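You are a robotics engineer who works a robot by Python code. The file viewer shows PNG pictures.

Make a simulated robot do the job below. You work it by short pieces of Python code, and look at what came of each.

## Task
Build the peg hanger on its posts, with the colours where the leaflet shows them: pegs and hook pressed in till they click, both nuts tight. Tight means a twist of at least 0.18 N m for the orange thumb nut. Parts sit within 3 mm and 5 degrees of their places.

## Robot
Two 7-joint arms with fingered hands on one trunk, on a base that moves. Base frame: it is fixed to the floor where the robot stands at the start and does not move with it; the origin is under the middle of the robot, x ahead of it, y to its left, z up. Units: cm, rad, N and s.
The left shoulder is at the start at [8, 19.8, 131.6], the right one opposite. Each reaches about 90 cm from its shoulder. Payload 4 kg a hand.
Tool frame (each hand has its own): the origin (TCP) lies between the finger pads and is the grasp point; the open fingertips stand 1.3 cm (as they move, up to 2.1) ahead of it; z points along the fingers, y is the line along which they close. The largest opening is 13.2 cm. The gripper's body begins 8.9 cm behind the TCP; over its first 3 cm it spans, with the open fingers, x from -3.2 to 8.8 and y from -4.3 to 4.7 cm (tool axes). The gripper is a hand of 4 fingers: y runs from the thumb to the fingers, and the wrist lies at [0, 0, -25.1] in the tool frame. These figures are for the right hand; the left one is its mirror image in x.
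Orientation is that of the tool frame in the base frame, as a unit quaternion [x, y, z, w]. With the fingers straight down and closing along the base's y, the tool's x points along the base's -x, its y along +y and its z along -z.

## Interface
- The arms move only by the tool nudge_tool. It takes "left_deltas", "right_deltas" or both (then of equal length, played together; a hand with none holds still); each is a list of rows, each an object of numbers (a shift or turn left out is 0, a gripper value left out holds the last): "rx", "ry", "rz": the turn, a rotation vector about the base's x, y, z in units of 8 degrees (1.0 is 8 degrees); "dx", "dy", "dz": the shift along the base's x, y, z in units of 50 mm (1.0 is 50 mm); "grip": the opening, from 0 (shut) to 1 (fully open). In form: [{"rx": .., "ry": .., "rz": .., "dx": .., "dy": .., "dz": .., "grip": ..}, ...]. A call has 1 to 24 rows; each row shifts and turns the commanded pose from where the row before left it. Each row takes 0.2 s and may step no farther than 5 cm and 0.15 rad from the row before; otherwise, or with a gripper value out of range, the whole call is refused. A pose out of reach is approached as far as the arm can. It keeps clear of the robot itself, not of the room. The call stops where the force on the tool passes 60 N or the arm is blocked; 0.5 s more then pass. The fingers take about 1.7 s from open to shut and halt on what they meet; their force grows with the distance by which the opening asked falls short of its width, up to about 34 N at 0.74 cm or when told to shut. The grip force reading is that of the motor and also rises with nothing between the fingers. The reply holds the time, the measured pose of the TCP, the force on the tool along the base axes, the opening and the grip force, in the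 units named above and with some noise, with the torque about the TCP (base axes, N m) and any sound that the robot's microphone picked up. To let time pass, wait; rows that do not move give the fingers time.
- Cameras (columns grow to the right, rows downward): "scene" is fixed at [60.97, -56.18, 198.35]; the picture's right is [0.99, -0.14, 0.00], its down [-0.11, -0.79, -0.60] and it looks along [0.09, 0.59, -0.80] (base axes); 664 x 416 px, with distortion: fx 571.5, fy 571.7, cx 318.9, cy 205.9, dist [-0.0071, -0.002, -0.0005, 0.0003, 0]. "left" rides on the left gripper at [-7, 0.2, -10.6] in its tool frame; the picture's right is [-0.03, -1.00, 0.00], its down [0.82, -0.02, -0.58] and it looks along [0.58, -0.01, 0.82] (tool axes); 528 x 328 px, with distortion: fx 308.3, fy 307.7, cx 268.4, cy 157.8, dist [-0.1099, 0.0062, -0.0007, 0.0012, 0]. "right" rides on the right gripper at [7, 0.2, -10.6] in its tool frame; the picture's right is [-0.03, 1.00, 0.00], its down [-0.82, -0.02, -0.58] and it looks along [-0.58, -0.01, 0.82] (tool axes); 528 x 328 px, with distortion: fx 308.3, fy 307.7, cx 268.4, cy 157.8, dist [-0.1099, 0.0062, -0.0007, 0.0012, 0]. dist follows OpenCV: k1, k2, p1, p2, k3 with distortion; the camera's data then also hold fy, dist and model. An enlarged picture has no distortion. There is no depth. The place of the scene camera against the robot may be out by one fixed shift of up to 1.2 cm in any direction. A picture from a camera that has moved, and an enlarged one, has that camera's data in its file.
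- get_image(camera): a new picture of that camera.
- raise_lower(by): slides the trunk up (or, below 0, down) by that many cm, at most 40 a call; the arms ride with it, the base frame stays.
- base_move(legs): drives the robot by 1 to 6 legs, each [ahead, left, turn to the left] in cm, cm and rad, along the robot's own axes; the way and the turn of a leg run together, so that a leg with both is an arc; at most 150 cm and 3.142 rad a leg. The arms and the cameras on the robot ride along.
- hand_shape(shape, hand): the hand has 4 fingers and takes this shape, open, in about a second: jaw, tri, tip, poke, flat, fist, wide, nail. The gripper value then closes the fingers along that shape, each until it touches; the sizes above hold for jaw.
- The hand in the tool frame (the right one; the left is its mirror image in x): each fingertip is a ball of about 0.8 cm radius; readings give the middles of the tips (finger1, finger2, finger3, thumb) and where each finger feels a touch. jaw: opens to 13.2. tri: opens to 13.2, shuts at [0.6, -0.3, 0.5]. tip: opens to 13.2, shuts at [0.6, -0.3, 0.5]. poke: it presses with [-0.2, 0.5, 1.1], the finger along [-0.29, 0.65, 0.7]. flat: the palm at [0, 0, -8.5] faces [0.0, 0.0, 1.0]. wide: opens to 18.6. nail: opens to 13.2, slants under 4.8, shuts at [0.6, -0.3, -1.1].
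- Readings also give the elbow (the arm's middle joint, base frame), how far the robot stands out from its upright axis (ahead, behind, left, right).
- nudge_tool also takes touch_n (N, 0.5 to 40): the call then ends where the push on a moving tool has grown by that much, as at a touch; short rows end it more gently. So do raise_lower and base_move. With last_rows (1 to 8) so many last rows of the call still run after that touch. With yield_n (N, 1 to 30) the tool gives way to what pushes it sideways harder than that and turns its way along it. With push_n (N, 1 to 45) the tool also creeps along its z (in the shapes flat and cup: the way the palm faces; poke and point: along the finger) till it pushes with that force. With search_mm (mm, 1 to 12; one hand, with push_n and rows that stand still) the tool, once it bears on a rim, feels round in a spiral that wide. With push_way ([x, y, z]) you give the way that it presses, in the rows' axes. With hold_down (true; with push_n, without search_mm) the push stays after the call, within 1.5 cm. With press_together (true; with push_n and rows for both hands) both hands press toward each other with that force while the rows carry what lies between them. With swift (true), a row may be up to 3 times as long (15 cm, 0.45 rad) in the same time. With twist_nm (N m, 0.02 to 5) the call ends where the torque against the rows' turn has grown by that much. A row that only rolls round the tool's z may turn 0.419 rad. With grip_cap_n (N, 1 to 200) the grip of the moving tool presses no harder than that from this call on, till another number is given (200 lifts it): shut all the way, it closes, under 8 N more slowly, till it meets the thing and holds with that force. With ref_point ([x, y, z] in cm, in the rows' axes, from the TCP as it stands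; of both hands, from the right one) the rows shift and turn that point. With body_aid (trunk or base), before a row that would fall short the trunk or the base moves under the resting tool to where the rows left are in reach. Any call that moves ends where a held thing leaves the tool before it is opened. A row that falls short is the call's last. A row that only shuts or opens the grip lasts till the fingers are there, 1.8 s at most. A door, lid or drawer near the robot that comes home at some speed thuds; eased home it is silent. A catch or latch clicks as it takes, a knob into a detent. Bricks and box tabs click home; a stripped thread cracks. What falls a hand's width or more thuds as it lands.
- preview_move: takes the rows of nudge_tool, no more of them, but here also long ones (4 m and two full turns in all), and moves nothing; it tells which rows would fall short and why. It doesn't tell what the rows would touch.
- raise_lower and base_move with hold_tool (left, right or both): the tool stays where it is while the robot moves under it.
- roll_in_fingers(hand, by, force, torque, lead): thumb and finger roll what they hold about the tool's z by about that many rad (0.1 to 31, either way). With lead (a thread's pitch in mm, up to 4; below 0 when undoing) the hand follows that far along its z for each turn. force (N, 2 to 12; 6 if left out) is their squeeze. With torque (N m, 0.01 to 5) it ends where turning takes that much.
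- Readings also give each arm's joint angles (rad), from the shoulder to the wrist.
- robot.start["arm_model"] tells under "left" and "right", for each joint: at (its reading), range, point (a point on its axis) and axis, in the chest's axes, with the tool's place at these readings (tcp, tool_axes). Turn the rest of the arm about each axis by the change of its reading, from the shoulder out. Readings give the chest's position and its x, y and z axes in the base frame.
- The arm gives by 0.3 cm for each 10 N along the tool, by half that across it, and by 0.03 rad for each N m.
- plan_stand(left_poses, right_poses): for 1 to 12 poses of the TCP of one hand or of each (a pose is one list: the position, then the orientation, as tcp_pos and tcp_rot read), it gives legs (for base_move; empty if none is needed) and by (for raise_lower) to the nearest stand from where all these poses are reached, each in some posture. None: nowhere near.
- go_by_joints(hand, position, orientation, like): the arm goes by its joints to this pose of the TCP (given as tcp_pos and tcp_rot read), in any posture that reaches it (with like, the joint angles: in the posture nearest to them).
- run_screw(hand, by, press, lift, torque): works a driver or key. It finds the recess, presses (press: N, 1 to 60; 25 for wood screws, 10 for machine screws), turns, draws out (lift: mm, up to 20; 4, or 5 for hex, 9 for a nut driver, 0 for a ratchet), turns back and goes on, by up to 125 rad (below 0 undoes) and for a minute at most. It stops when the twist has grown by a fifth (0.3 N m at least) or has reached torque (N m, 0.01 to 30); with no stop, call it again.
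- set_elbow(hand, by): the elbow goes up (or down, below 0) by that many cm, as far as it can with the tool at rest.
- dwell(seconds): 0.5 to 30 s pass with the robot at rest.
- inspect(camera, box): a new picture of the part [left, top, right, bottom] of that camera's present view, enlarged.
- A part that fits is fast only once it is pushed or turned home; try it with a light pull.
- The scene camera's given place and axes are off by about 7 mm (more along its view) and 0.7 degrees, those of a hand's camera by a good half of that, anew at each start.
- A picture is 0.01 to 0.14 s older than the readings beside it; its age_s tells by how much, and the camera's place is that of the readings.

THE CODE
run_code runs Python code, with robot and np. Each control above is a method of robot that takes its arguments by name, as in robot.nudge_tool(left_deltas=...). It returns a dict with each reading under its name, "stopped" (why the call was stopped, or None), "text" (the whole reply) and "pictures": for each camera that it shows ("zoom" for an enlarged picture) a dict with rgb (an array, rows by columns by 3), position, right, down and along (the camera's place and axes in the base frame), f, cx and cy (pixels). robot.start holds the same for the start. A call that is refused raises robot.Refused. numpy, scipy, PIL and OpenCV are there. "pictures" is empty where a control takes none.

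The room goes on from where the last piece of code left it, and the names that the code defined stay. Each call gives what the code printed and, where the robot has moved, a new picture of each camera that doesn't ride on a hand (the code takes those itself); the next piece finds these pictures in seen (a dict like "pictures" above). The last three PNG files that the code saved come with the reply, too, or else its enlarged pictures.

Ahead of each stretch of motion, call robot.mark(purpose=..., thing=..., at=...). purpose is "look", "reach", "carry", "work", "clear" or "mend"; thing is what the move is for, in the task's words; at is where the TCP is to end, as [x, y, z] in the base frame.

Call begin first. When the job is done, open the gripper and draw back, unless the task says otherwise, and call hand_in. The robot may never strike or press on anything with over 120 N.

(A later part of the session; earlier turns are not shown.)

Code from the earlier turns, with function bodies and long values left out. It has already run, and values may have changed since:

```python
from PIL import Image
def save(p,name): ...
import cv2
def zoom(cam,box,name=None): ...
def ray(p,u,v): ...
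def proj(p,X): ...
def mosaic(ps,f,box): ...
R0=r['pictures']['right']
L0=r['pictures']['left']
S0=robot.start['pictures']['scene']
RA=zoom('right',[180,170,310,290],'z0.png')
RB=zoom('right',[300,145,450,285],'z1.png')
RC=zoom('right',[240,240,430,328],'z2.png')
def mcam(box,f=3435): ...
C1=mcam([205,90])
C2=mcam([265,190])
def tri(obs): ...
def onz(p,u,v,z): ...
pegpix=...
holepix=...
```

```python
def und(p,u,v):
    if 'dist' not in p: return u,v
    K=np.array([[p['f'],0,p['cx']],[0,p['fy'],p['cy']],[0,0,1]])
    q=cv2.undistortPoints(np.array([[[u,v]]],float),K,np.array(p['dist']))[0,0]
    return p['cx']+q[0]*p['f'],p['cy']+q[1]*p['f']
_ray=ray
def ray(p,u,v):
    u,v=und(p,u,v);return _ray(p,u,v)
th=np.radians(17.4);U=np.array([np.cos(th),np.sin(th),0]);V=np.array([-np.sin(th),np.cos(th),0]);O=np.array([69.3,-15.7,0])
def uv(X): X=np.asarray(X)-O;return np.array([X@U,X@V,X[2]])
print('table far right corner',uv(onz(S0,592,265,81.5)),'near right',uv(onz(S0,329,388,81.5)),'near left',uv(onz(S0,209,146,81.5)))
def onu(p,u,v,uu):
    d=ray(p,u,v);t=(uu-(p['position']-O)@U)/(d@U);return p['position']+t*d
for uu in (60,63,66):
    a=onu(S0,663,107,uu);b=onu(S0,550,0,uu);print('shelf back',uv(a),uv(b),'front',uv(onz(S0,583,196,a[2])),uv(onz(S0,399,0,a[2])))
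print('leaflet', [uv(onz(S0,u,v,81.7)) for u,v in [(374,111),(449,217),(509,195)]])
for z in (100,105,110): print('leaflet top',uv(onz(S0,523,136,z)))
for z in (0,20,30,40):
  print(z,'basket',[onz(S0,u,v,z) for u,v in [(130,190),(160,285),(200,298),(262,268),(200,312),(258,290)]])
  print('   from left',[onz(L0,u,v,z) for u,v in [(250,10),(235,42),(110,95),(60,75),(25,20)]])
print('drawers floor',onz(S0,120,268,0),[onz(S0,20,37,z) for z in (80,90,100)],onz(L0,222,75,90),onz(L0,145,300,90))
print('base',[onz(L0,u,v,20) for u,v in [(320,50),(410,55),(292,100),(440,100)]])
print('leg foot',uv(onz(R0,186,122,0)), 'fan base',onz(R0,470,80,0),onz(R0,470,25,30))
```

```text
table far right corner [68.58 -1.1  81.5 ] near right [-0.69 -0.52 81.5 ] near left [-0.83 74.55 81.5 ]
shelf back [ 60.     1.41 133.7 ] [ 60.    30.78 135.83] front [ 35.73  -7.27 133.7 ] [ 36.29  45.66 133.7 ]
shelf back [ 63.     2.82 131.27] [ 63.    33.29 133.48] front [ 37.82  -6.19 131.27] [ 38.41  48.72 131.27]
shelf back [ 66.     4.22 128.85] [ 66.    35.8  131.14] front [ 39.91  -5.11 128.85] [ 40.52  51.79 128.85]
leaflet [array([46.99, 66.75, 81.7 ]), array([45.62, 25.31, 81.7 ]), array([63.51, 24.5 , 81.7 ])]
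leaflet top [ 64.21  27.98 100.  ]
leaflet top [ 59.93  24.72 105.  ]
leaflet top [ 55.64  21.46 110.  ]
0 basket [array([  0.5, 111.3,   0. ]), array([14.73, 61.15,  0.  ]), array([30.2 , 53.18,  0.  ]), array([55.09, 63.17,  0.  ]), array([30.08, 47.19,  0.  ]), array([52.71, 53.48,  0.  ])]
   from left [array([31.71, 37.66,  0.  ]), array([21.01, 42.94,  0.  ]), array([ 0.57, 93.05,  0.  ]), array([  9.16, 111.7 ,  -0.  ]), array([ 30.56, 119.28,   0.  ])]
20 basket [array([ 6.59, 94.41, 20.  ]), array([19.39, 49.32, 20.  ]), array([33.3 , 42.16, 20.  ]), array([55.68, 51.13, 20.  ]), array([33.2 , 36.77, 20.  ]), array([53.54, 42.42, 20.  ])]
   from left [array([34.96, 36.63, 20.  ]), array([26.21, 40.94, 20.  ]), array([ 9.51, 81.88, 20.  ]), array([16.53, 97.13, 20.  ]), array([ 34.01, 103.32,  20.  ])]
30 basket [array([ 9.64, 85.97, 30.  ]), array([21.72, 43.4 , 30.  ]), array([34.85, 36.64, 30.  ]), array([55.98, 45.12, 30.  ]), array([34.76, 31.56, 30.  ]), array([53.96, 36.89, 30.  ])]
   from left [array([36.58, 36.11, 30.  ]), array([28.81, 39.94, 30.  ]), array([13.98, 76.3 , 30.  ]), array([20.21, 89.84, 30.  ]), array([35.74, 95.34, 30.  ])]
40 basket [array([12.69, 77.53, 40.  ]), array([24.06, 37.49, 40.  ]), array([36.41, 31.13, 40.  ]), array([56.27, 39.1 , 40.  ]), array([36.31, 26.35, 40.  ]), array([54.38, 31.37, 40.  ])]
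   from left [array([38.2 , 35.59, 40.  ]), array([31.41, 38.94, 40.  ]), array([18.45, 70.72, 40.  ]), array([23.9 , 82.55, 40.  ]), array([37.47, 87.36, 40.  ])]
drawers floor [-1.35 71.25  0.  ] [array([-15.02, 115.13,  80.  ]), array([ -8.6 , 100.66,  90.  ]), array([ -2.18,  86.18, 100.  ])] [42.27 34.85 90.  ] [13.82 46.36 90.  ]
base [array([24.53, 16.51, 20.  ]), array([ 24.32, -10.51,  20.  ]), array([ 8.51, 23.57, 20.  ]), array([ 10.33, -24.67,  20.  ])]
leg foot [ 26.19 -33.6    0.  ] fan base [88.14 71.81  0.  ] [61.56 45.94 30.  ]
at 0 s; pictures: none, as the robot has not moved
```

```python
import time
from scipy.spatial.transform import Rotation as Rot
from scipy.optimize import least_squares
AM=robot.start['arm_model']
def fk(hand,q):
    m=AM[hand];R=np.eye(3);t=np.zeros(3);pts=[]
    for i in range(7):
        p=np.array(m['point'][i]);a=np.array(m['axis'][i]);a=a/np.linalg.norm(a)
        pts.append(R@p+t)
        Ri=Rot.from_rotvec(a*(q[i]-m['at'][i])).as_matrix()
        t=R@(p-Ri@p)+t;R=R@Ri
    return R@np.array(m['tcp'])+t,R@np.array(m['tool_axes']).T,np.array(pts)
RD=Rot.from_quat([0,1,0,0])
def Ryaw(deg): return Rot.from_euler('z',deg,degrees=True)*RD
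def W(u,v,z): return O+u*U+v*V+np.array([0,0,z])
def ik(hand,P,Rm,q0):
    rg=np.array(AM[hand]['range'])
    def f(q):
        p,R,_=fk(hand,q);return np.r_[p-P,20*Rot.from_matrix(R@Rm.T).as_rotvec(),0.02*(q-q0)]
    s=least_squares(f,np.clip(q0,rg[:,0]+1e-3,rg[:,1]-1e-3),bounds=(rg[:,0],rg[:,1]))
    return s.x,np.linalg.norm(s.fun[:6])
pts=[(2.5,4.9,90),(1.7,20.9,90),(1.7,20.9,102),(4.3,29.4,102),(3.5,41.7,102),(3.5,67.3,102),(36.3,39.2,90),(28.2,65.6,90),(28.2,65.6,102),(30,2,83),(19.7,3.8,90),(13.5,71,92),(32.5,53.5,87),(13.5,54.5,108)]
q0=np.array([0.2,-0.569,1.5,0.96,1.265,-2.7,0.5])
for su,sv,sz in [(-24,35,131.6),(-20,35,131.6),(-20,33,136)]:
    print(su,sv,sz)
    for pt in pts:
        P=np.array([pt[0]-su+8-0.3,pt[1]-sv+19.7,pt[2]-sz])
        q,e=ik('left',P,Ryaw(-90).as_matrix(),q0);print('  ',pt,q,round(e,2),(fk('left',q)[2][2:4,2]+sz).round(0))
print(robot.plan_stand(left_poses=[list(W(*p))+list(Ryaw(17.4-90).as_quat()) for p in pts[:12]])['text'])
print('wall foot',uv(onz(S0,548,302,0)),uv(onz(S0,544,294,0)))
zoom('scene',[500,240,620,340],'z0.png');zoom('scene',[500,60,664,220],'z1.png');zoom('scene',[370,0,560,120],'z2.png');
```

```text
-24 35 131.6
   (2.5, 4.9, 90) [-0.85 -0.41  1.45  0.78  0.85 -2.31  1.69] 0.0 [116. 111.]
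   (1.7, 20.9, 90) [-0.5  -0.93  1.53  1.26  0.89 -2.37  1.39] 0.0 [122. 110.]
   (1.7, 20.9, 102) [-0.5  -0.99  1.66  1.49  1.3  -2.86  1.8 ] 2.53 [122. 111.]
   (4.3, 29.4, 102) [-0.19 -1.01  1.66  1.52  1.3  -2.86  1.49] 2.52 [123. 111.]
   (3.5, 41.7, 102) [ 0.24 -1.04  1.66  1.54  1.3  -2.86  1.06] 2.5 [123. 112.]
   (3.5, 67.3, 102) [ 0.87 -0.2   1.6   0.66  1.3  -2.86  0.43] 0.0 [115. 116.]
   (36.3, 39.2, 90) [ 0.07  0.87  0.31  0.41  0.63 -1.95  0.56] 0.0 [121. 118.]
   (28.2, 65.6, 90) [ 0.53  0.89  0.29  0.42  0.64 -1.95  0.11] 0.0 [121. 118.]
   (28.2, 65.6, 102) [ 0.53  0.89  0.51  0.45  0.88 -2.36  0.35] 0.0 [121. 122.]
   (30, 2, 83) [-0.55  1.2  -0.21  0.33  0.43 -1.49  0.98] 1.82 [126. 119.]
   (19.7, 3.8, 90) [-0.62  0.36  0.86  0.51  0.75 -2.16  1.37] 0.0 [116. 114.]
   (13.5, 71, 92) [ 0.77  0.29  0.86  0.7   0.88 -2.35  0.11] 0.0 [116. 112.]
   (32.5, 53.5, 87) [ 0.32  0.82  0.31  0.43  0.6  -1.89  0.29] 0.0 [120. 116.]
   (13.5, 54.5, 108) [ 0.48 -0.15  1.66  0.63  1.3  -2.86  0.82] 3.18 [115. 118.]
-20 35 131.6
   (2.5, 4.9, 90) [-0.93 -0.55  1.53  0.85  0.85 -2.31  1.78] 0.0 [117. 111.]
   (1.7, 20.9, 90) [-0.58 -1.08  1.51  1.42  0.89 -2.36  1.46] 0.0 [124. 110.]
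   (1.7, 20.9, 102) [-0.58 -1.15  1.66  1.65  1.3  -2.86  1.87] 2.31 [125. 112.]
   (4.3, 29.4, 102) [-0.23 -1.15  1.66  1.64  1.3  -2.86  1.52] 2.47 [125. 112.]
   (3.5, 41.7, 102) [ 0.28 -1.15  1.66  1.64  1.3  -2.86  1.02] 2.67 [125. 112.]
   (3.5, 67.3, 102) [ 0.94 -0.36  1.66  0.78  1.3  -2.86  0.35] 0.65 [116. 115.]
   (36.3, 39.2, 90) [ 0.07  0.55  0.65  0.51  0.73 -2.11  0.65] 0.0 [117. 115.]
   (28.2, 65.6, 90) [ 0.57  0.6   0.57  0.53  0.72 -2.11  0.16] 0.0 [118. 115.]
   (28.2, 65.6, 102) [ 0.57  0.65  0.77  0.52  1.   -2.53  0.44] 0.0 [118. 119.]
   (30, 2, 83) [-0.58  1.01  0.02  0.35  0.5  -1.66  1.08] 0.0 [123. 117.]
   (19.7, 3.8, 90) [-0.67  0.17  1.04  0.57  0.79 -2.22  1.46] 0.0 [115. 112.]
   (13.5, 71, 92) [ 0.82  0.14  0.97  0.78  0.93 -2.43  0.11] 0.0 [115. 111.]
   (32.5, 53.5, 87) [ 0.34  0.51  0.61  0.54  0.68 -2.04  0.34] 0.0 [117. 113.]
   (13.5, 54.5, 108) [ 0.53 -0.46  1.66  1.04  1.3  -2.86  0.77] 4.75 [117. 114.]
-20 33 136
   (2.5, 4.9, 90) [-0.9  -0.59  1.4   0.94  0.77 -2.18  1.66] 0.0 [122. 113.]
   (1.7, 20.9, 90) [-0.51 -1.04  1.35  1.46  0.79 -2.21  1.29] 0.0 [127. 113.]
   (1.7, 20.9, 102) [-0.51 -1.15  1.66  1.54  1.26 -2.82  1.77] 0.0 [129. 116.]
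   (4.3, 29.4, 102) [-0.15 -1.15  1.65  1.56  1.27 -2.84  1.42] 0.0 [129. 116.]
   (3.5, 41.7, 102) [ 0.36 -1.13  1.66  1.53  1.26 -2.83  0.91] 0.0 [129. 116.]
   (3.5, 67.3, 102) [ 0.97 -0.24  1.4   0.89  1.25 -2.81  0.28] 0.0 [120. 116.]
   (36.3, 39.2, 90) [ 0.11  0.59  0.52  0.49  0.64 -1.95  0.53] 0.0 [122. 118.]
   (28.2, 65.6, 90) [ 0.6   0.72  0.37  0.46  0.61 -1.9   0.01] 0.0 [123. 119.]
   (28.2, 65.6, 102) [ 0.6   0.69  0.63  0.52  0.86 -2.33  0.27] 0.0 [123. 122.]
   (30, 2, 83) [-0.56  1.12 -0.21  0.33  0.42 -1.46  0.98] 0.26 [129. 121.]
   (19.7, 3.8, 90) [-0.63  0.12  0.97  0.61  0.72 -2.1   1.35] 0.0 [119. 115.]
   (13.5, 71, 92) [ 0.85  0.22  0.83  0.72  0.79 -2.22 -0.06] 0.0 [120. 114.]
   (32.5, 53.5, 87) [ 0.37  0.61  0.43  0.48  0.59 -1.85  0.21] 0.0 [122. 117.]
   (13.5, 54.5, 108) [ 0.57 -0.37  1.66  0.82  1.3  -2.86  0.73] 1.72 [120. 119.]
legs: None
by: None
wall foot [103.69  17.83   0.  ] [104.52  21.26   0.  ]
at 0 s; pictures: scene, z0.png, z1.png, z2.png
```

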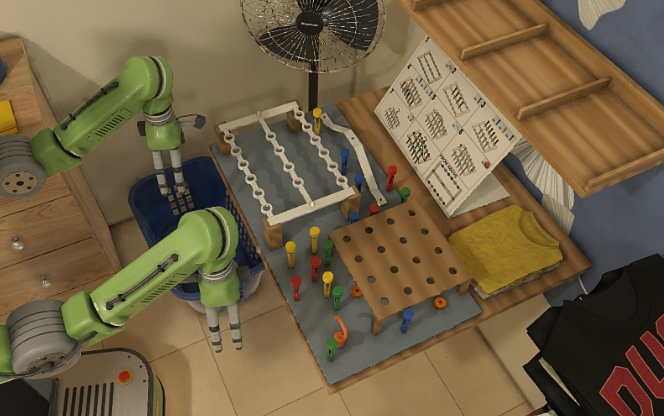

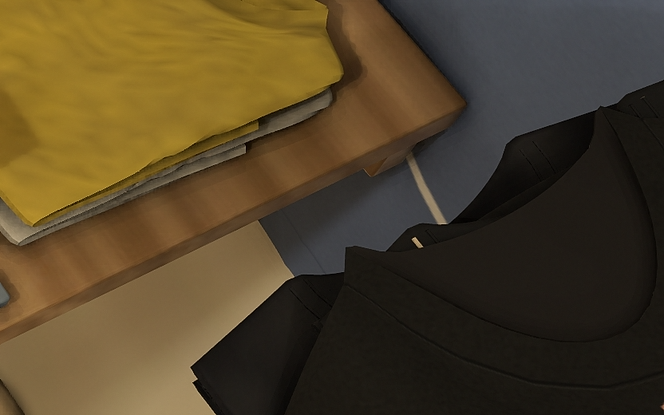

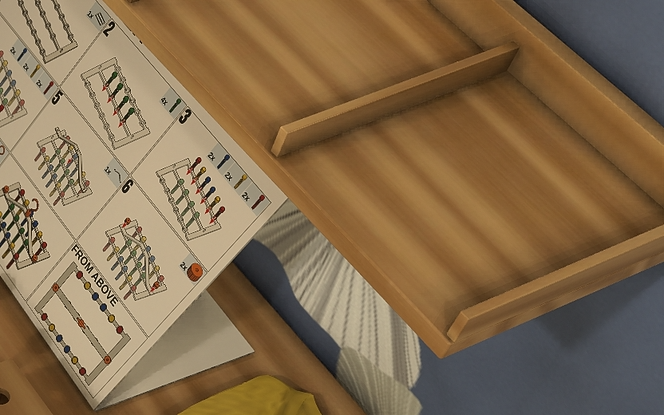

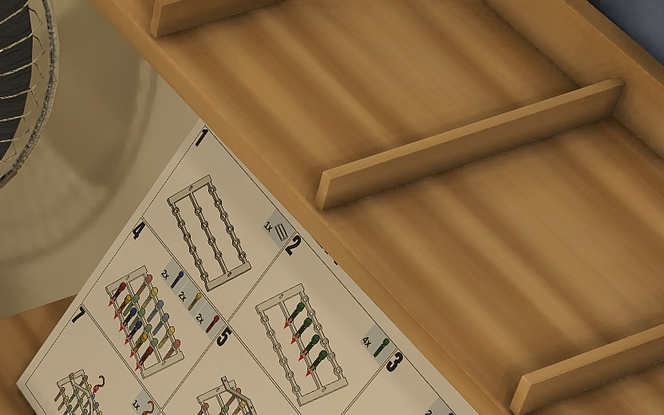

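```python
RD_=zoom('right',[120,170,300,328],'z0.png')
for px in [(225,301),(255,298),(160,228),(200,216)]: print(px,uv(onz(R0,*px,0)),uv(onu(R0,*px,69)))
for px in [(548,302),(544,294),(478,330),(520,400)]: print(px,uv(onz(S0,*px,0)),uv(onu(S0,*px,69)))
zoom('scene',[420,290,600,416],'z1.png');zoom('scene',[0,0,330,330],'z2.png');
```

```text
(225, 301) [156.27 -73.74   0.  ] [ 69.   -28.66  54.32]
(255, 298) [158.81 -53.09   0.  ] [ 69.   -17.78  55.11]
(160, 228) [ 78.33 -76.9    0.  ] [ 69.   -67.92  10.45]
(200, 216) [ 76.75 -52.24   0.  ] [ 69.   -46.66   8.82]
(548, 302) [103.69  17.83   0.  ] [69.   2.7 55.6]
(544, 294) [104.52  21.26   0.  ] [69.    4.9  56.55]
(478, 330) [72.6  19.89  0.  ] [69.   17.72  7.7 ]
(520, 400) [70.57 -8.05  0.  ] [69.   -8.53  3.43]
at 0 s; pictures: z0.png, z1.png, z2.png
```

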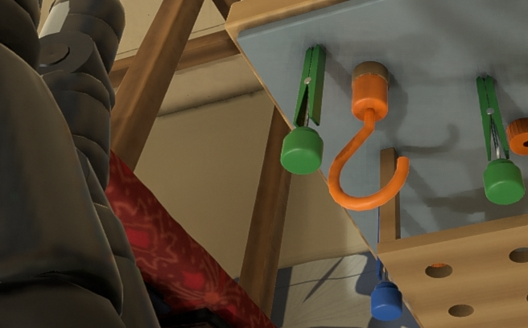

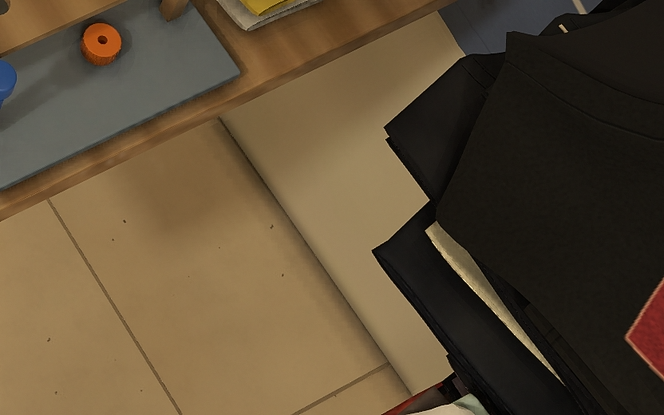

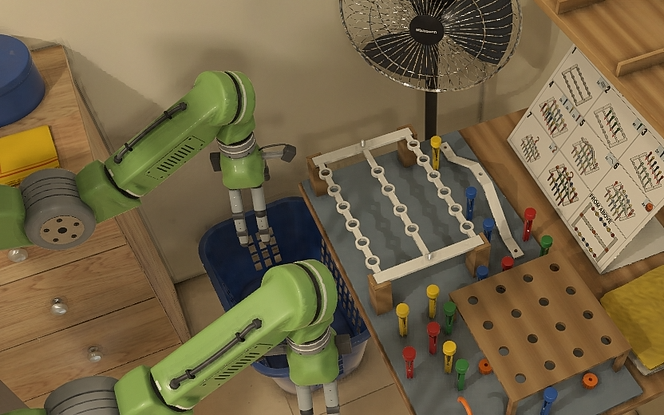

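```python
def show(r,h='left'):
    print({k.replace(h+'_',''):r[k] for k in ['clock','stopped',h+'_tcp_pos',h+'_tcp_rot',h+'_force',h+'_ft_torque',h+'_finger_gap',h+'_grasp_force'] if k in r})
def pic(cam,name=None,s=2):
    r=robot.get_image(camera=cam);p=r['pictures'][cam]
    if name: Image.fromarray(cv2.resize(p['rgb'],None,fx=s,fy=s,interpolation=cv2.INTER_CUBIC)).save(name)
    return p
robot.mark(purpose='reach',thing='green peg',at=[74.7,21.8,103])
r=robot.raise_lower(by=4.5);show(r)
r=robot.base_move(legs=[[32.3,-10,0]]);print(r['text'])
L1=pic('left','z0.png');R1=pic('right','z1.png')
```

```text
{'clock': 1.2, 'stopped': None, 'tcp_pos': [42.53, 31.72, 103.05], 'tcp_rot': [-0.001, 1.0, 0.0, 0.0], 'force': [-0.4, 0.6, 0.2], 'ft_torque': [0.0, 0.02, -0.01], 'finger_gap': 13.2, 'grasp_force': 0.0}
clock: 4.2
left_tcp_pos: [75.39, 21.92, 103.09]
left_tcp_rot: [-0.001, 1.0, 0.0, -0.001]
left_force: [-0.4, 0.0, 0.2]
left_ft_torque: [0.03, 0.01, 0.01]
left_finger_gap: 13.2
left_grasp_force: 0.2
left_shape: jaw
left_fingertips: [[-1.79, 7.4, 0.51], [1.83, 7.49, 0.45], [1.76, -7.47, 0.54], [-1.8, -7.36, 0.51]]
left_joint angles: [0.335, -0.572, 1.682, 0.942, 1.262, -2.826, 2.498]
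left_elbow: [48.07, 12.24, 117.23]
right_tcp_pos: [85.86, -15.54, 103.17]
right_tcp_rot: [0.0, 1.0, -0.001, -0.001]
right_force: [0.0, 0.3, -0.4]
right_ft_torque: [0.01, -0.02, -0.02]
right_finger_gap: 13.17
right_grasp_force: 0.0
right_shape: jaw
right_fingertips: [[1.79, 7.38, 0.56], [-1.78, 7.42, 0.49], [-1.82, -7.38, 0.48], [1.76, -7.36, 0.41]]
right_joint angles: [-0.307, 0.059, 1.196, 0.806, 1.845, 2.862, 0.581]
right_elbow: [58.19, -24.21, 117.15]
trunk travel left (down, up): [-76.7, 7.3]
robot x, y, heading: [33.14, -9.81, 0.003]
stands out: [59.0, 27.5, 40.1, 28.2]
chest position: [33.37, -9.85, 135.73]
chest axes: [[1.0, 0.0001, -0.0032], [-0.0001, 1.0, -0.0005], [0.0032, 0.0005, 1.0]]
at 4 s; pictures: scene, z0.png, z1.png
```

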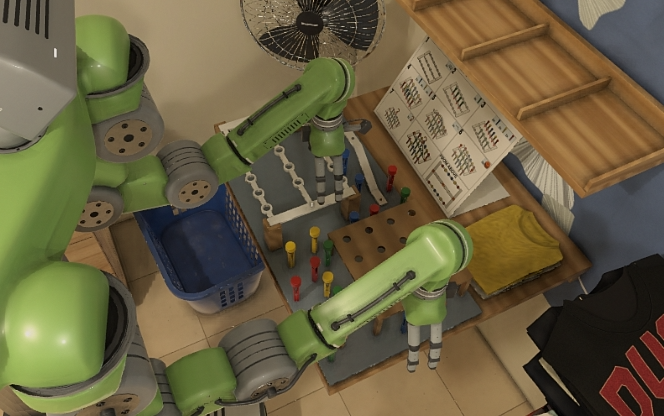

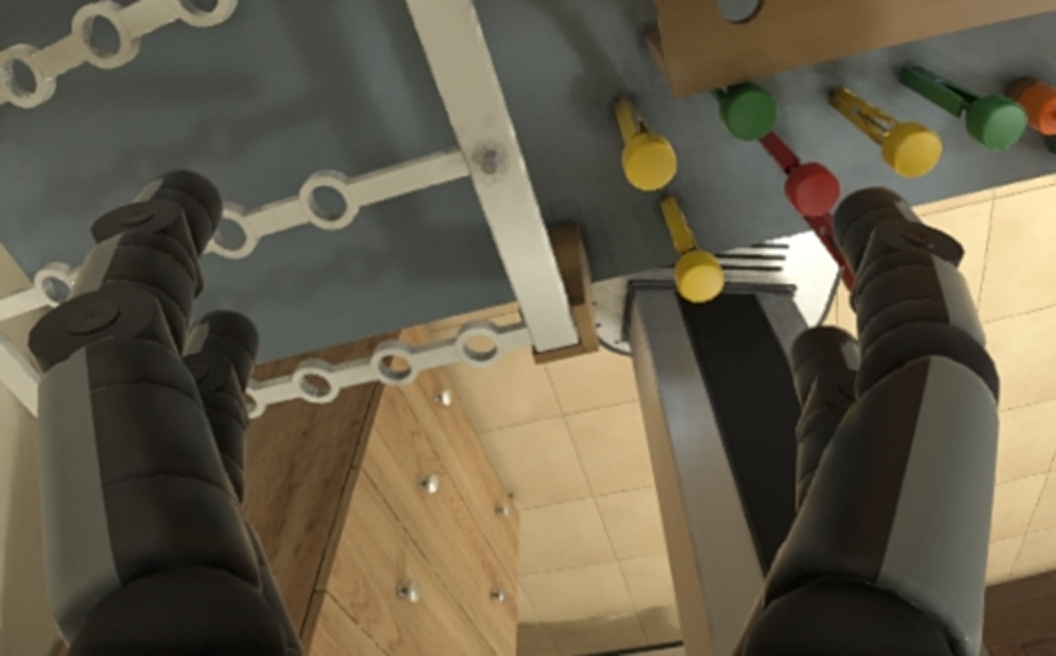

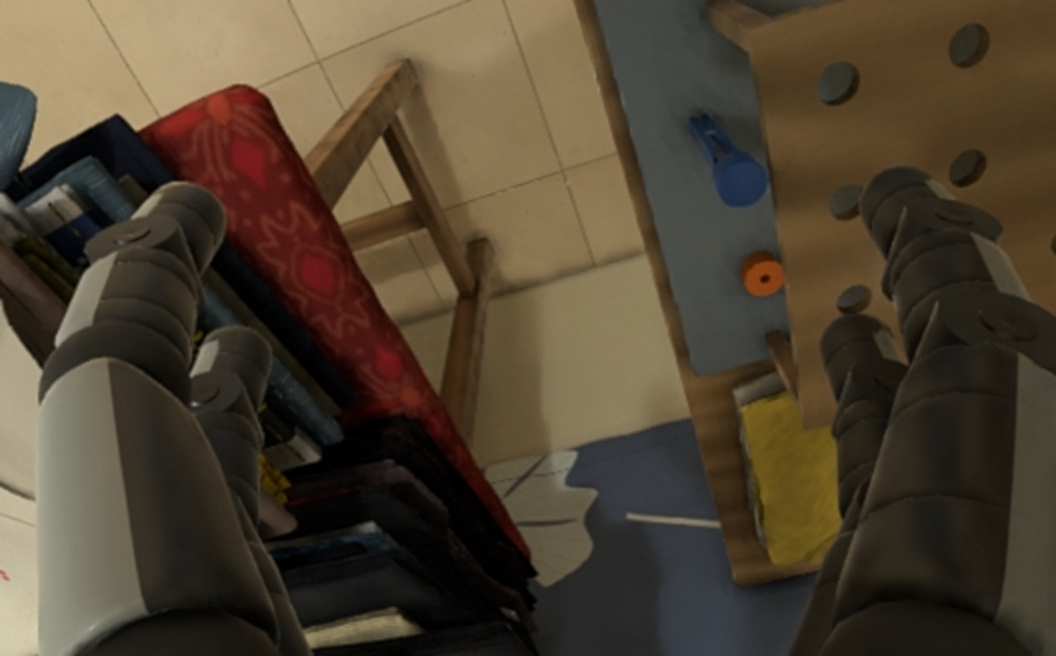

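```python
def full(cam,box=(0,0,528,328),s=3):
    # undistorted mosaic at s times the resolution
    w,h=528/s,328/s;ps=[]
    nx=max(1,int(np.ceil((box[2]-box[0]-w)/(w*0.8)))+1);ny=max(1,int(np.ceil((box[3]-box[1]-h)/(h*0.8)))+1)
    for y in np.linspace(box[1],max(box[1],box[3]-h),ny):
        for x in np.linspace(box[0],max(box[0],box[2]-w),nx):
            ps.append(zoom(cam,[int(x),int(y),min(528,int(x+w)),min(328,int(y+h))]))
    f=308.3*s
    x0=min((0-p['cx'])/p['f'] for p in ps);x1=max((527-p['cx'])/p['f'] for p in ps)
    y0=min((0-p['cy'])/p['f'] for p in ps);y1=max((327-p['cy'])/p['f'] for p in ps)
    Wd=int((x1-x0)*f);H=int((y1-y0)*f);uu,vv=np.meshgrid(np.arange(Wd),np.arange(H))
    x=x0+uu/f;y=y0+vv/f;out=np.zeros((H,Wd,3),np.uint8)
    for p in ps:
        mx=(x*p['f']+p['cx']).astype(np.float32);my=(y*p['f']+p['cy']).astype(np.float32)
        m=(mx>=0)&(mx<=527)&(my>=0)&(my<=327)
        out[m]=cv2.remap(p['rgb'],mx,my,cv2.INTER_CUBIC,borderMode=cv2.BORDER_REPLICATE)[m]
    q={k:ps[0][k] for k in ('position','right','down','along')};q.update(f=f,cx=-x0*f,cy=-y0*f,rgb=out)
    return q
F1=full('left',(0,0,528,230));save(F1,'z0.png');print(F1['rgb'].shape,F1['cx'],F1['cy'],F1['position'])
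r=robot.hand_shape(shape='tip',hand='left');print(r['text'])
L2=pic('left','z1.png');print(L2['position'],L2['along'])
zoom('scene',[270,100,400,220],'z2.png');
```

```text
(807, 1829, 3) 940.7689948662523 555.4148203188328 [ 82.38  22.08 113.71]
clock: 5.1
left_tcp_pos: [75.34, 22.0, 103.21]
left_tcp_rot: [-0.001, 1.0, 0.0, 0.0]
left_force: [0.3, 0.2, 0.4]
left_ft_torque: [-0.03, 0.03, -0.02]
left_finger_gap: 13.2
left_grasp_force: 0.1
left_shape: tip
left_fingertips: [[-1.79, 7.4, 0.51], [1.83, 7.49, 0.45], [1.76, -7.47, 0.54], [-1.8, -7.36, 0.51]]
left_joint angles: [0.337, -0.574, 1.684, 0.944, 1.264, -2.826, 2.498]
left_elbow: [47.84, 12.21, 117.62]
right_tcp_pos: [85.5, -15.5, 103.2]
right_tcp_rot: [0.0, 1.0, -0.001, -0.001]
right_force: [0.2, -0.6, -0.7]
right_ft_torque: [-0.01, 0.0, 0.01]
right_finger_gap: 13.17
right_grasp_force: 0.0
right_shape: jaw
right_fingertips: [[1.79, 7.38, 0.56], [-1.78, 7.42, 0.49], [-1.82, -7.38, 0.48], [1.76, -7.36, 0.41]]
right_joint angles: [-0.307, 0.056, 1.197, 0.808, 1.843, 2.862, 0.581]
right_elbow: [58.19, -24.21, 117.15]
trunk travel left (down, up): [-76.7, 7.3]
robot x, y, heading: [33.14, -9.81, 0.003]
stands out: [58.8, 27.5, 40.1, 28.2]
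chest position: [33.11, -9.82, 135.9]
chest axes: [[1.0, 0.0001, -0.002], [-0.0001, 1.0, -0.0006], [0.002, 0.0006, 1.0]]
[ 82.31  22.1  113.8 ] [-0.58 -0.01 -0.82]
at 5 s; pictures: scene, z0.png, z1.png, z2.png
```

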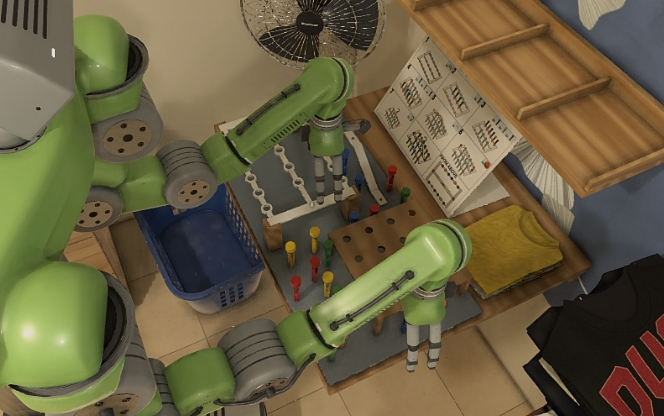

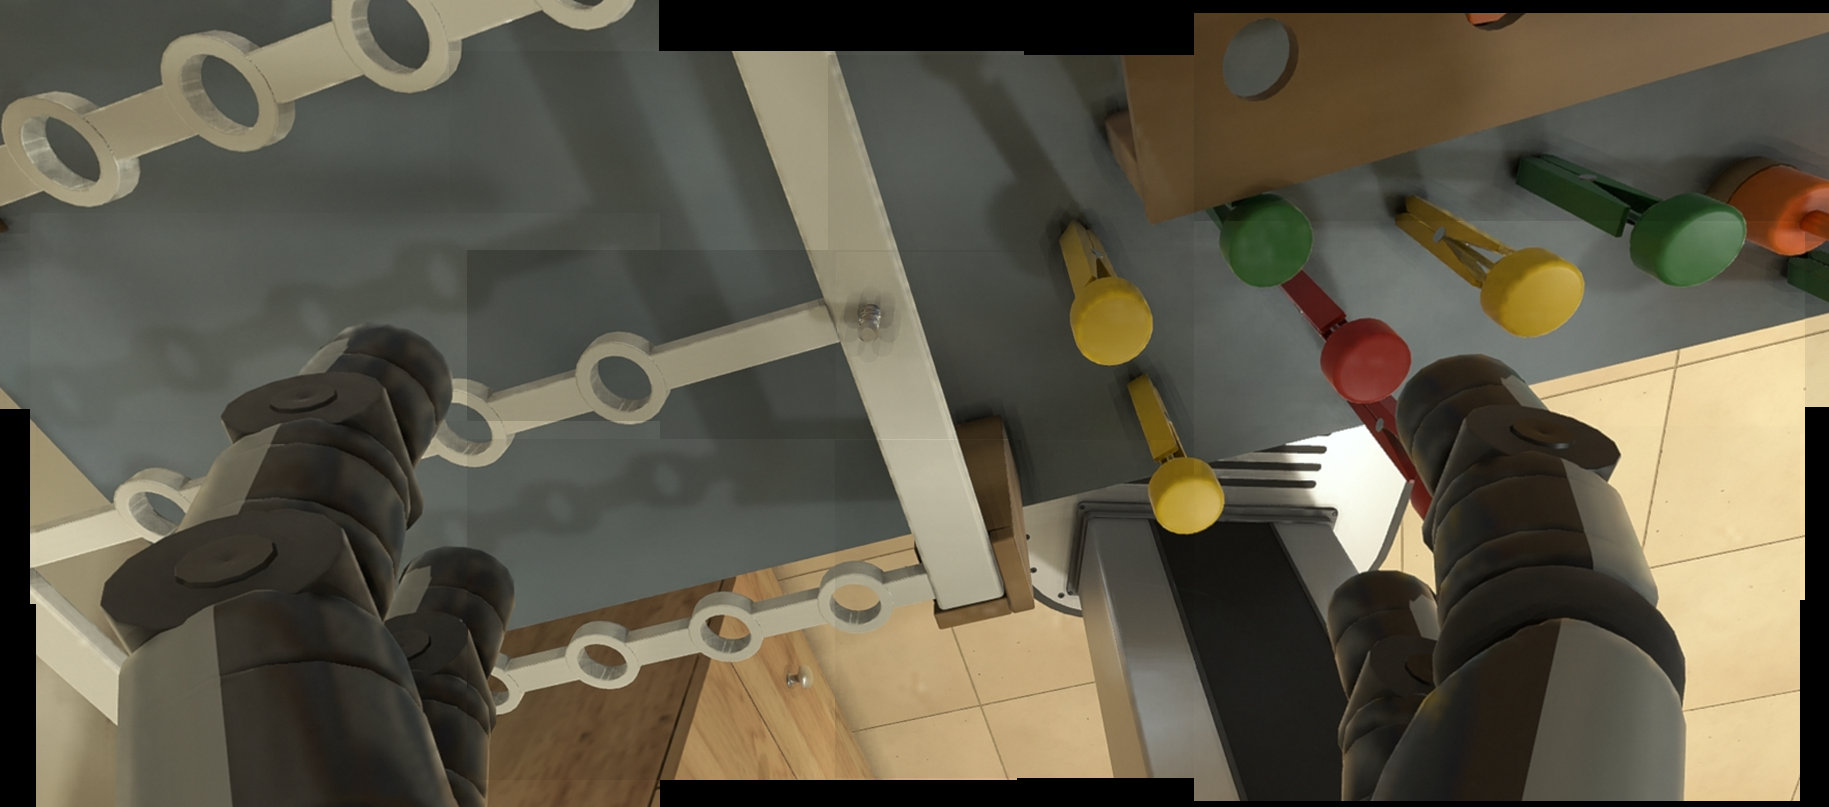

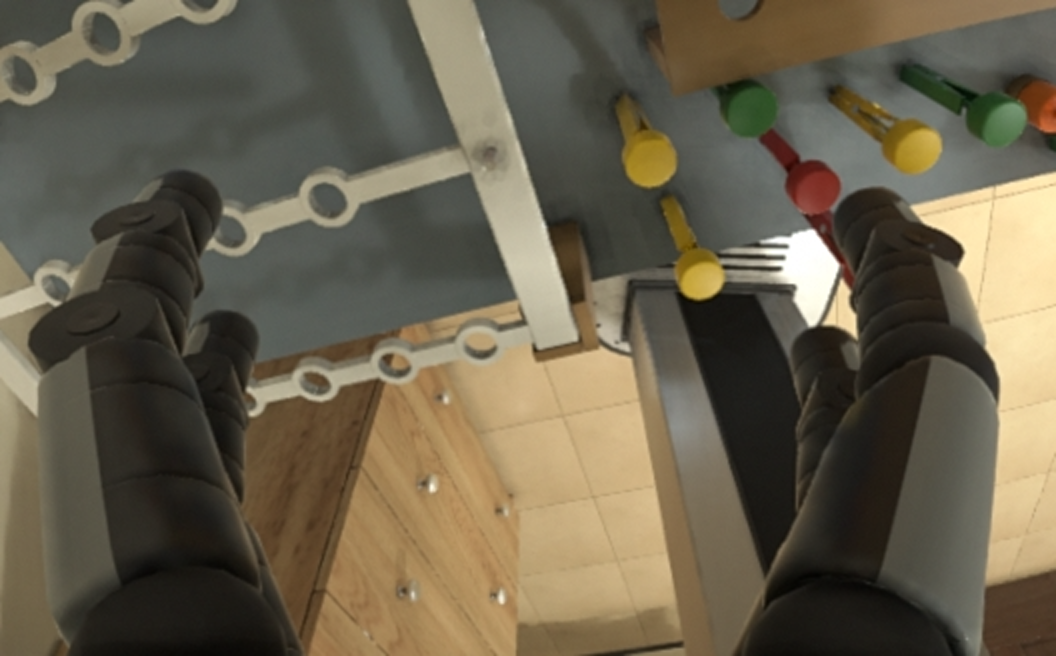

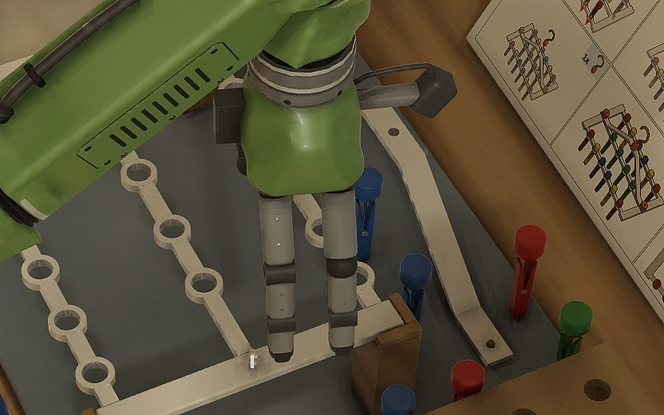

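```python
def Wt(u,v,z): return O+u*U+v*V+np.array([0,0,z])
CMD={'left':[np.array([75.36,21.95,103.15]),Ryaw(0)],'right':[np.array([85.65,-15.52,103.2]),Ryaw(0)]}
GRIP={'left':1.0,'right':1.0}
def path_rows(hand,wps,rots=None,n=None,vmax=4.0,wmax=0.125,blend=3.0,grip=None,rspan=(0,1),ease=True,nmin=3):
    """rows through waypoints with rounded corners; rots: final Rotation or yaw-delta callable"""
    p0,R0_=CMD[hand];P=[p0]+[np.asarray(w,float) for w in wps];pts=[P[0]]
    for i in range(1,len(P)-1):
        a,b,c=P[i-1],P[i],P[i+1];la=np.linalg.norm(b-a);lc=np.linalg.norm(c-b)
        bl=blend[i-1] if hasattr(blend,'__len__') else blend
        if la<1e-6 or lc<1e-6: continue
        s=b+(a-b)/la*min(bl,la/2 if i>1 else la);e=b+(c-b)/lc*min(bl,lc/2 if i<len(P)-2 else lc)
        for t in np.linspace(0,1,12): pts.append((1-t)**2*s+2*t*(1-t)*b+t*t*e)
    pts.append(P[-1]);pts=np.array(pts);d=np.r_[0,np.cumsum(np.linalg.norm(np.diff(pts,axis=0),axis=1)+1e-9)];Lg=d[-1]
    rv=np.zeros(3) if rots is None else (np.asarray(rots,float) if not isinstance(rots,Rot) else (rots*R0_.inv()).as_rotvec())
    ang=np.linalg.norm(rv)
    def prof(n):
        if not ease: return np.arange(n+1)/n
        w=np.minimum(1,np.minimum((np.arange(n)+0.8)/2.2,(n-np.arange(n)-0.3)/2.7));return np.r_[0,np.cumsum(w)]/w.sum()
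    def rs(s): return np.clip((s-rspan[0])/(rspan[1]-rspan[0]),0,1)
    if n is None:
        n=nmin
        while np.diff(prof(n)).max()*Lg>vmax or np.diff(rs(prof(n))).max()*ang>wmax: n+=1
    s=prof(n);Q=np.stack([np.interp(s*Lg,d,pts[:,k]) for k in range(3)],1);rr=rs(s);rows=[]
    for i in range(n):
        dp=(Q[i+1]-Q[i])/5;dr=np.degrees(rv*(rr[i+1]-rr[i]))/8
        row=dict(dx=float(dp[0]),dy=float(dp[1]),dz=float(dp[2]),rx=float(dr[0]),ry=float(dr[1]),rz=float(dr[2]))
        if grip is not None: row['grip']=float(grip)
        rows.append(row)
    return rows
def apply(hand,rows):
    for w in rows:
        CMD[hand][0]=CMD[hand][0]+5*np.array([w.get('dx',0),w.get('dy',0),w.get('dz',0)])
        CMD[hand][1]=Rot.from_rotvec(np.radians(8*np.array([w.get('rx',0),w.get('ry',0),w.get('rz',0)])))*CMD[hand][1]
        if 'grip' in w: GRIP[hand]=w['grip']
def err(r,h='left'):
    return np.array(r[h+'_tcp_pos'])-CMD[h][0],np.degrees((Rot.from_quat(r[h+'_tcp_rot'])*CMD[h][1].inv()).as_rotvec())
rl=path_rows('left',[Wt(8.8,14.8,99)],Ryaw(-72.6),n=16,grip=0.33)
rr=path_rows('right',[Wt(-2,-20,102)],Ryaw(70),n=16)
print(robot.preview_move(left_deltas=rl,right_deltas=rr)['text'])
```

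```text
right hand would fall short: row 14, 15, 16 (row 14: the arm would meet the robot's body; short by 0.4 cm and 0.017 rad; the last pose is in reach with the trunk moved by 5.0 cm; with body_aid the robot looks for a place from which the rows are in reach)
left fingertips at the last pose, as now bent (base frame): [[80.7, 1.4, 98.6], [79.6, 4.8, 98.6], [65.5, 0.4, 98.6], [66.6, -3.1, 98.6]]
right fingertips at the last pose, as now bent (base frame): [[65.7, -34.5, 101.5], [66.9, -31.1, 101.5], [80.8, -36.2, 101.5], [79.6, -39.6, 101.5]]
at 5 s; pictures: scene
```

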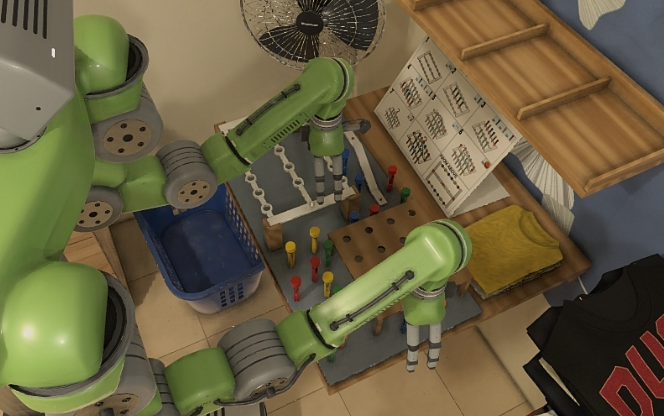

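```python
for tgt,yw in [((2,-22,100),70),((4,-22,101),70),((0,-24,98),70),((0,-24,98),40)]:
    rr=path_rows('right',[Wt(*tgt)],Ryaw(yw),n=16)
    print(tgt,robot.preview_move(left_deltas=rl,right_deltas=rr)['text'].split('\n')[0])
for px in [(120,45),(72,65),(250,280),(0,42)]:
    print(px,[uv(onz(R1,*px,z)).round(0) for z in (70,80,90,100)])
print(tri([(R1,203,30),(R0,186,122)]))
print([uv(onz(S0,540,412,z)).round(0) for z in (70,80,90,100)],[uv(onz(S0,527,333,z)).round(0) for z in (70,80,90,100)])
```

```text
(2, -22, 100) every row is in reach
(4, -22, 101) every row is in reach
(0, -24, 98) every row is in reach
(0, -24, 98) every row is in reach
(120, 45) [array([ 13., -26.,  70.]), array([ 12., -21.,  80.]), array([ 11., -15.,  90.]), array([ 10., -10., 100.])]
(72, 65) [array([ 13., -35.,  70.]), array([ 12., -27.,  80.]), array([ 11., -20.,  90.]), array([ 10., -13., 100.])]
(250, 280) [array([ 72., -29.,  70.]), array([ 57., -23.,  80.]), array([ 43., -17.,  90.]), array([ 29., -11., 100.])]
(0, 42) [array([  5., -44.,  70.]), array([  6., -34.,  80.]), array([  7., -25.,  90.]), array([  8., -15., 100.])]
(array([101.31, -38.03,   5.7 ]), array([0.09, 0.09]))
[array([ 41., -22.,  70.]), array([ 36., -23.,  80.]), array([ 31., -24.,  90.]), array([ 27., -25., 100.])] [array([50., -6., 70.]), array([45., -8., 80.]), array([ 39., -10.,  90.]), array([ 34., -13., 100.])]
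at 5 s; pictures: scene
```

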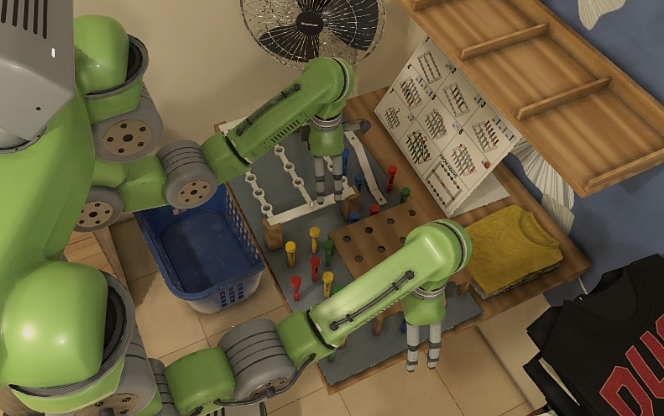

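```python
def plane(p,a,b): n=np.cross(ray(p,*a),ray(p,*b));return n/np.linalg.norm(n),p['position']
n0,p0=plane(R0,(132,247),(208,326))
for px in [(135,52),(200,175),(265,277)]:
    d=ray(R1,*px);t=(p0-R1['position'])@n0/(d@n0);print(uv(R1['position']+t*d))
FR=full('right',(0,0,300,328),2.5);save(FR,'z0.png')
zoom('scene',[500,240,664,416],'z1.png');
Image.fromarray(cv2.resize(R0['rgb'][160:,:260],None,fx=4,fy=4,interpolation=cv2.INTER_CUBIC)).save('z2.png')
```

```text
[ 14.28 -23.49  71.93]
[ 37.58 -25.02  70.53]
[ 69.23 -23.7   71.77]
at 5 s; pictures: z0.png, z1.png, z2.png
```

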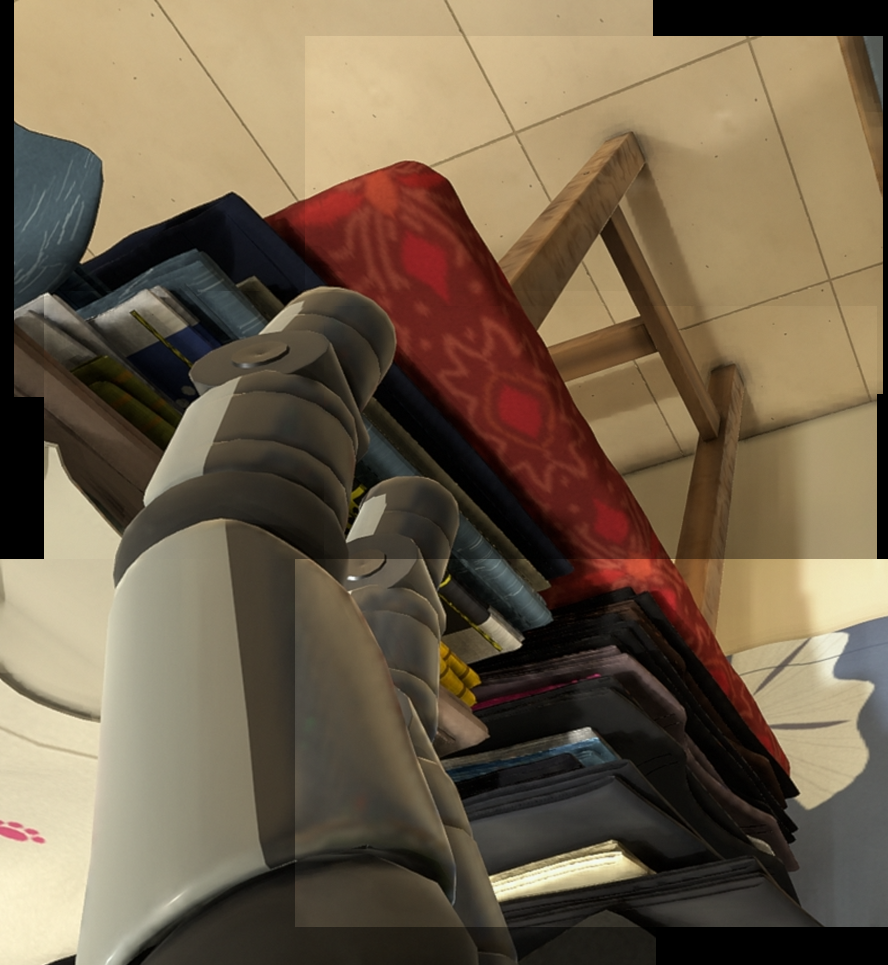

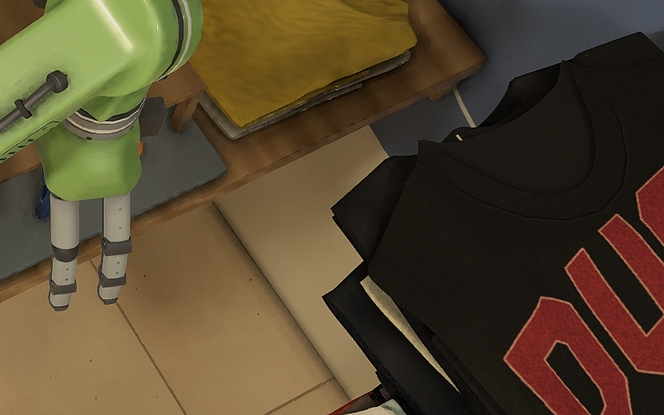

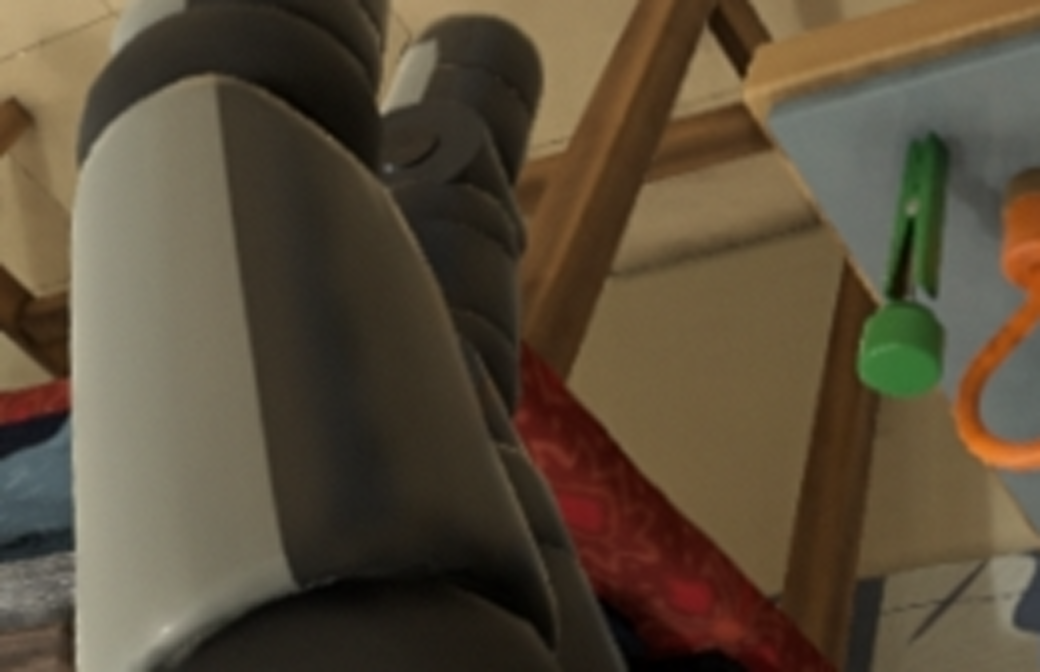

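```python
for tgt,yw in [((0,-16,101),75),((-2,-16,100),75),((-4,-16,99),75),((1,-15,102),75),((-6,-17,97),70),((-8,-17,95),60)]:
    rr=path_rows('right',[Wt(tgt[0]+4,tgt[1]+2,103),Wt(*tgt)],Ryaw(yw),n=16)
    print(tgt,robot.preview_move(left_deltas=rl,right_deltas=rr)['text'].split('\n')[0])
```

```text
(0, -16, 101) every row is in reach
(-2, -16, 100) every row is in reach
(-4, -16, 99) right hand would fall short: row 10 (row 10: joint 3, 6 at its end (1 is at the shoulder); short by 0.9 cm and 0.052 rad; another posture of the arm reaches the last pose; with body_aid the robot looks for a place from which the rows are in reach)
(1, -15, 102) every row is in reach
(-6, -17, 97) right hand would fall short: row 9, 10 (row 9: joint 3, 6 at its end (1 is at the shoulder); short by 2.0 cm and 0.087 rad; the last pose is in reach with the trunk moved by 5.0 cm; with body_aid the robot looks for a place from which the rows are in reach)
(-8, -17, 95) right hand would fall short: row 8, 9 (row 8: joint 3, 6 at its end (1 is at the shoulder); short by 2.3 cm and 0.07 rad; the last pose is in reach with the trunk moved by 5.0 cm; with body_aid the robot looks for a place from which the rows are in reach)
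at 5 s; pictures: scene
```

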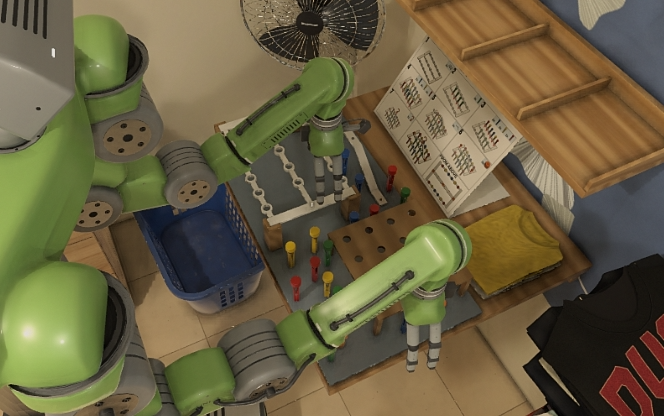

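```python
rr=path_rows('right',[Wt(3,-14,102.5),Wt(-1,-16,100.5)],Ryaw(75),n=16)
print(robot.preview_move(left_deltas=rl,right_deltas=rr)['text'].split('\n')[0])
robot.mark(purpose='reach',thing='green peg',at=list(Wt(8.8,14.8,90)))
r=robot.nudge_tool(left_deltas=rl,right_deltas=rr);apply('left',rl);apply('right',rr);print(r['text']);print(err(r),err(r,'right'))
L3=pic('left','z0.png');R3=pic('right','z1.png')
zoom('scene',[270,200,400,340],'z2.png');
```

```text
every row is in reach
clock: 9.4
left_tcp_pos: [73.1, 0.87, 99.17]
left_tcp_rot: [0.592, 0.806, -0.001, 0.001]
left_force: [0.3, 0.7, 1.2]
left_ft_torque: [0.03, -0.03, -0.02]
left_finger_gap: 4.37
left_grasp_force: 0.1
left_shape: tip
left_fingertips: [[-1.78, 2.89, 0.5], [1.8, 2.86, 0.45], [1.83, -2.93, 0.48], [-1.79, -3.06, 0.45]]
left_joint angles: [-0.272, -0.682, 1.538, 1.173, 1.185, -2.738, 1.759]
left_elbow: [45.05, 9.05, 114.25]
right_tcp_pos: [72.96, -31.26, 100.67]
right_tcp_rot: [-0.607, 0.795, -0.001, 0.002]
right_force: [0.2, -0.1, 0.7]
right_ft_torque: [-0.02, 0.02, 0.01]
right_finger_gap: 13.17
right_grasp_force: 0.0
right_shape: jaw
right_fingertips: [[1.79, 7.38, 0.56], [-1.78, 7.42, 0.49], [-1.82, -7.38, 0.48], [1.76, -7.36, 0.41]]
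right_joint angles: [0.052, -0.794, 1.651, 1.182, 1.936, 2.765, -0.993]
right_elbow: [44.08, -29.92, 115.29]
left joints allow a turn about the tool's z of: [4.887, -1.396]
right joints allow a turn about the tool's z of: [4.014, -1.92]
trunk travel left (down, up): [-76.7, 7.3]
robot x, y, heading: [33.14, -9.81, 0.003]
stands out: [48.8, 27.5, 29.3, 30.8]
chest position: [33.02, -9.84, 135.37]
chest axes: [[1.0, 0.0001, -0.0011], [-0.0001, 1.0, 0.0002], [0.0011, -0.0002, 1.0]]
(array([-0.17, -0.18,  0.17]), array([-0.16, -0.02,  0.01])) (array([-0.17,  0.01,  0.17]), array([ 0.05, -0.25, -0.27]))
at 9 s; pictures: scene, z0.png, z1.png, z2.png
```

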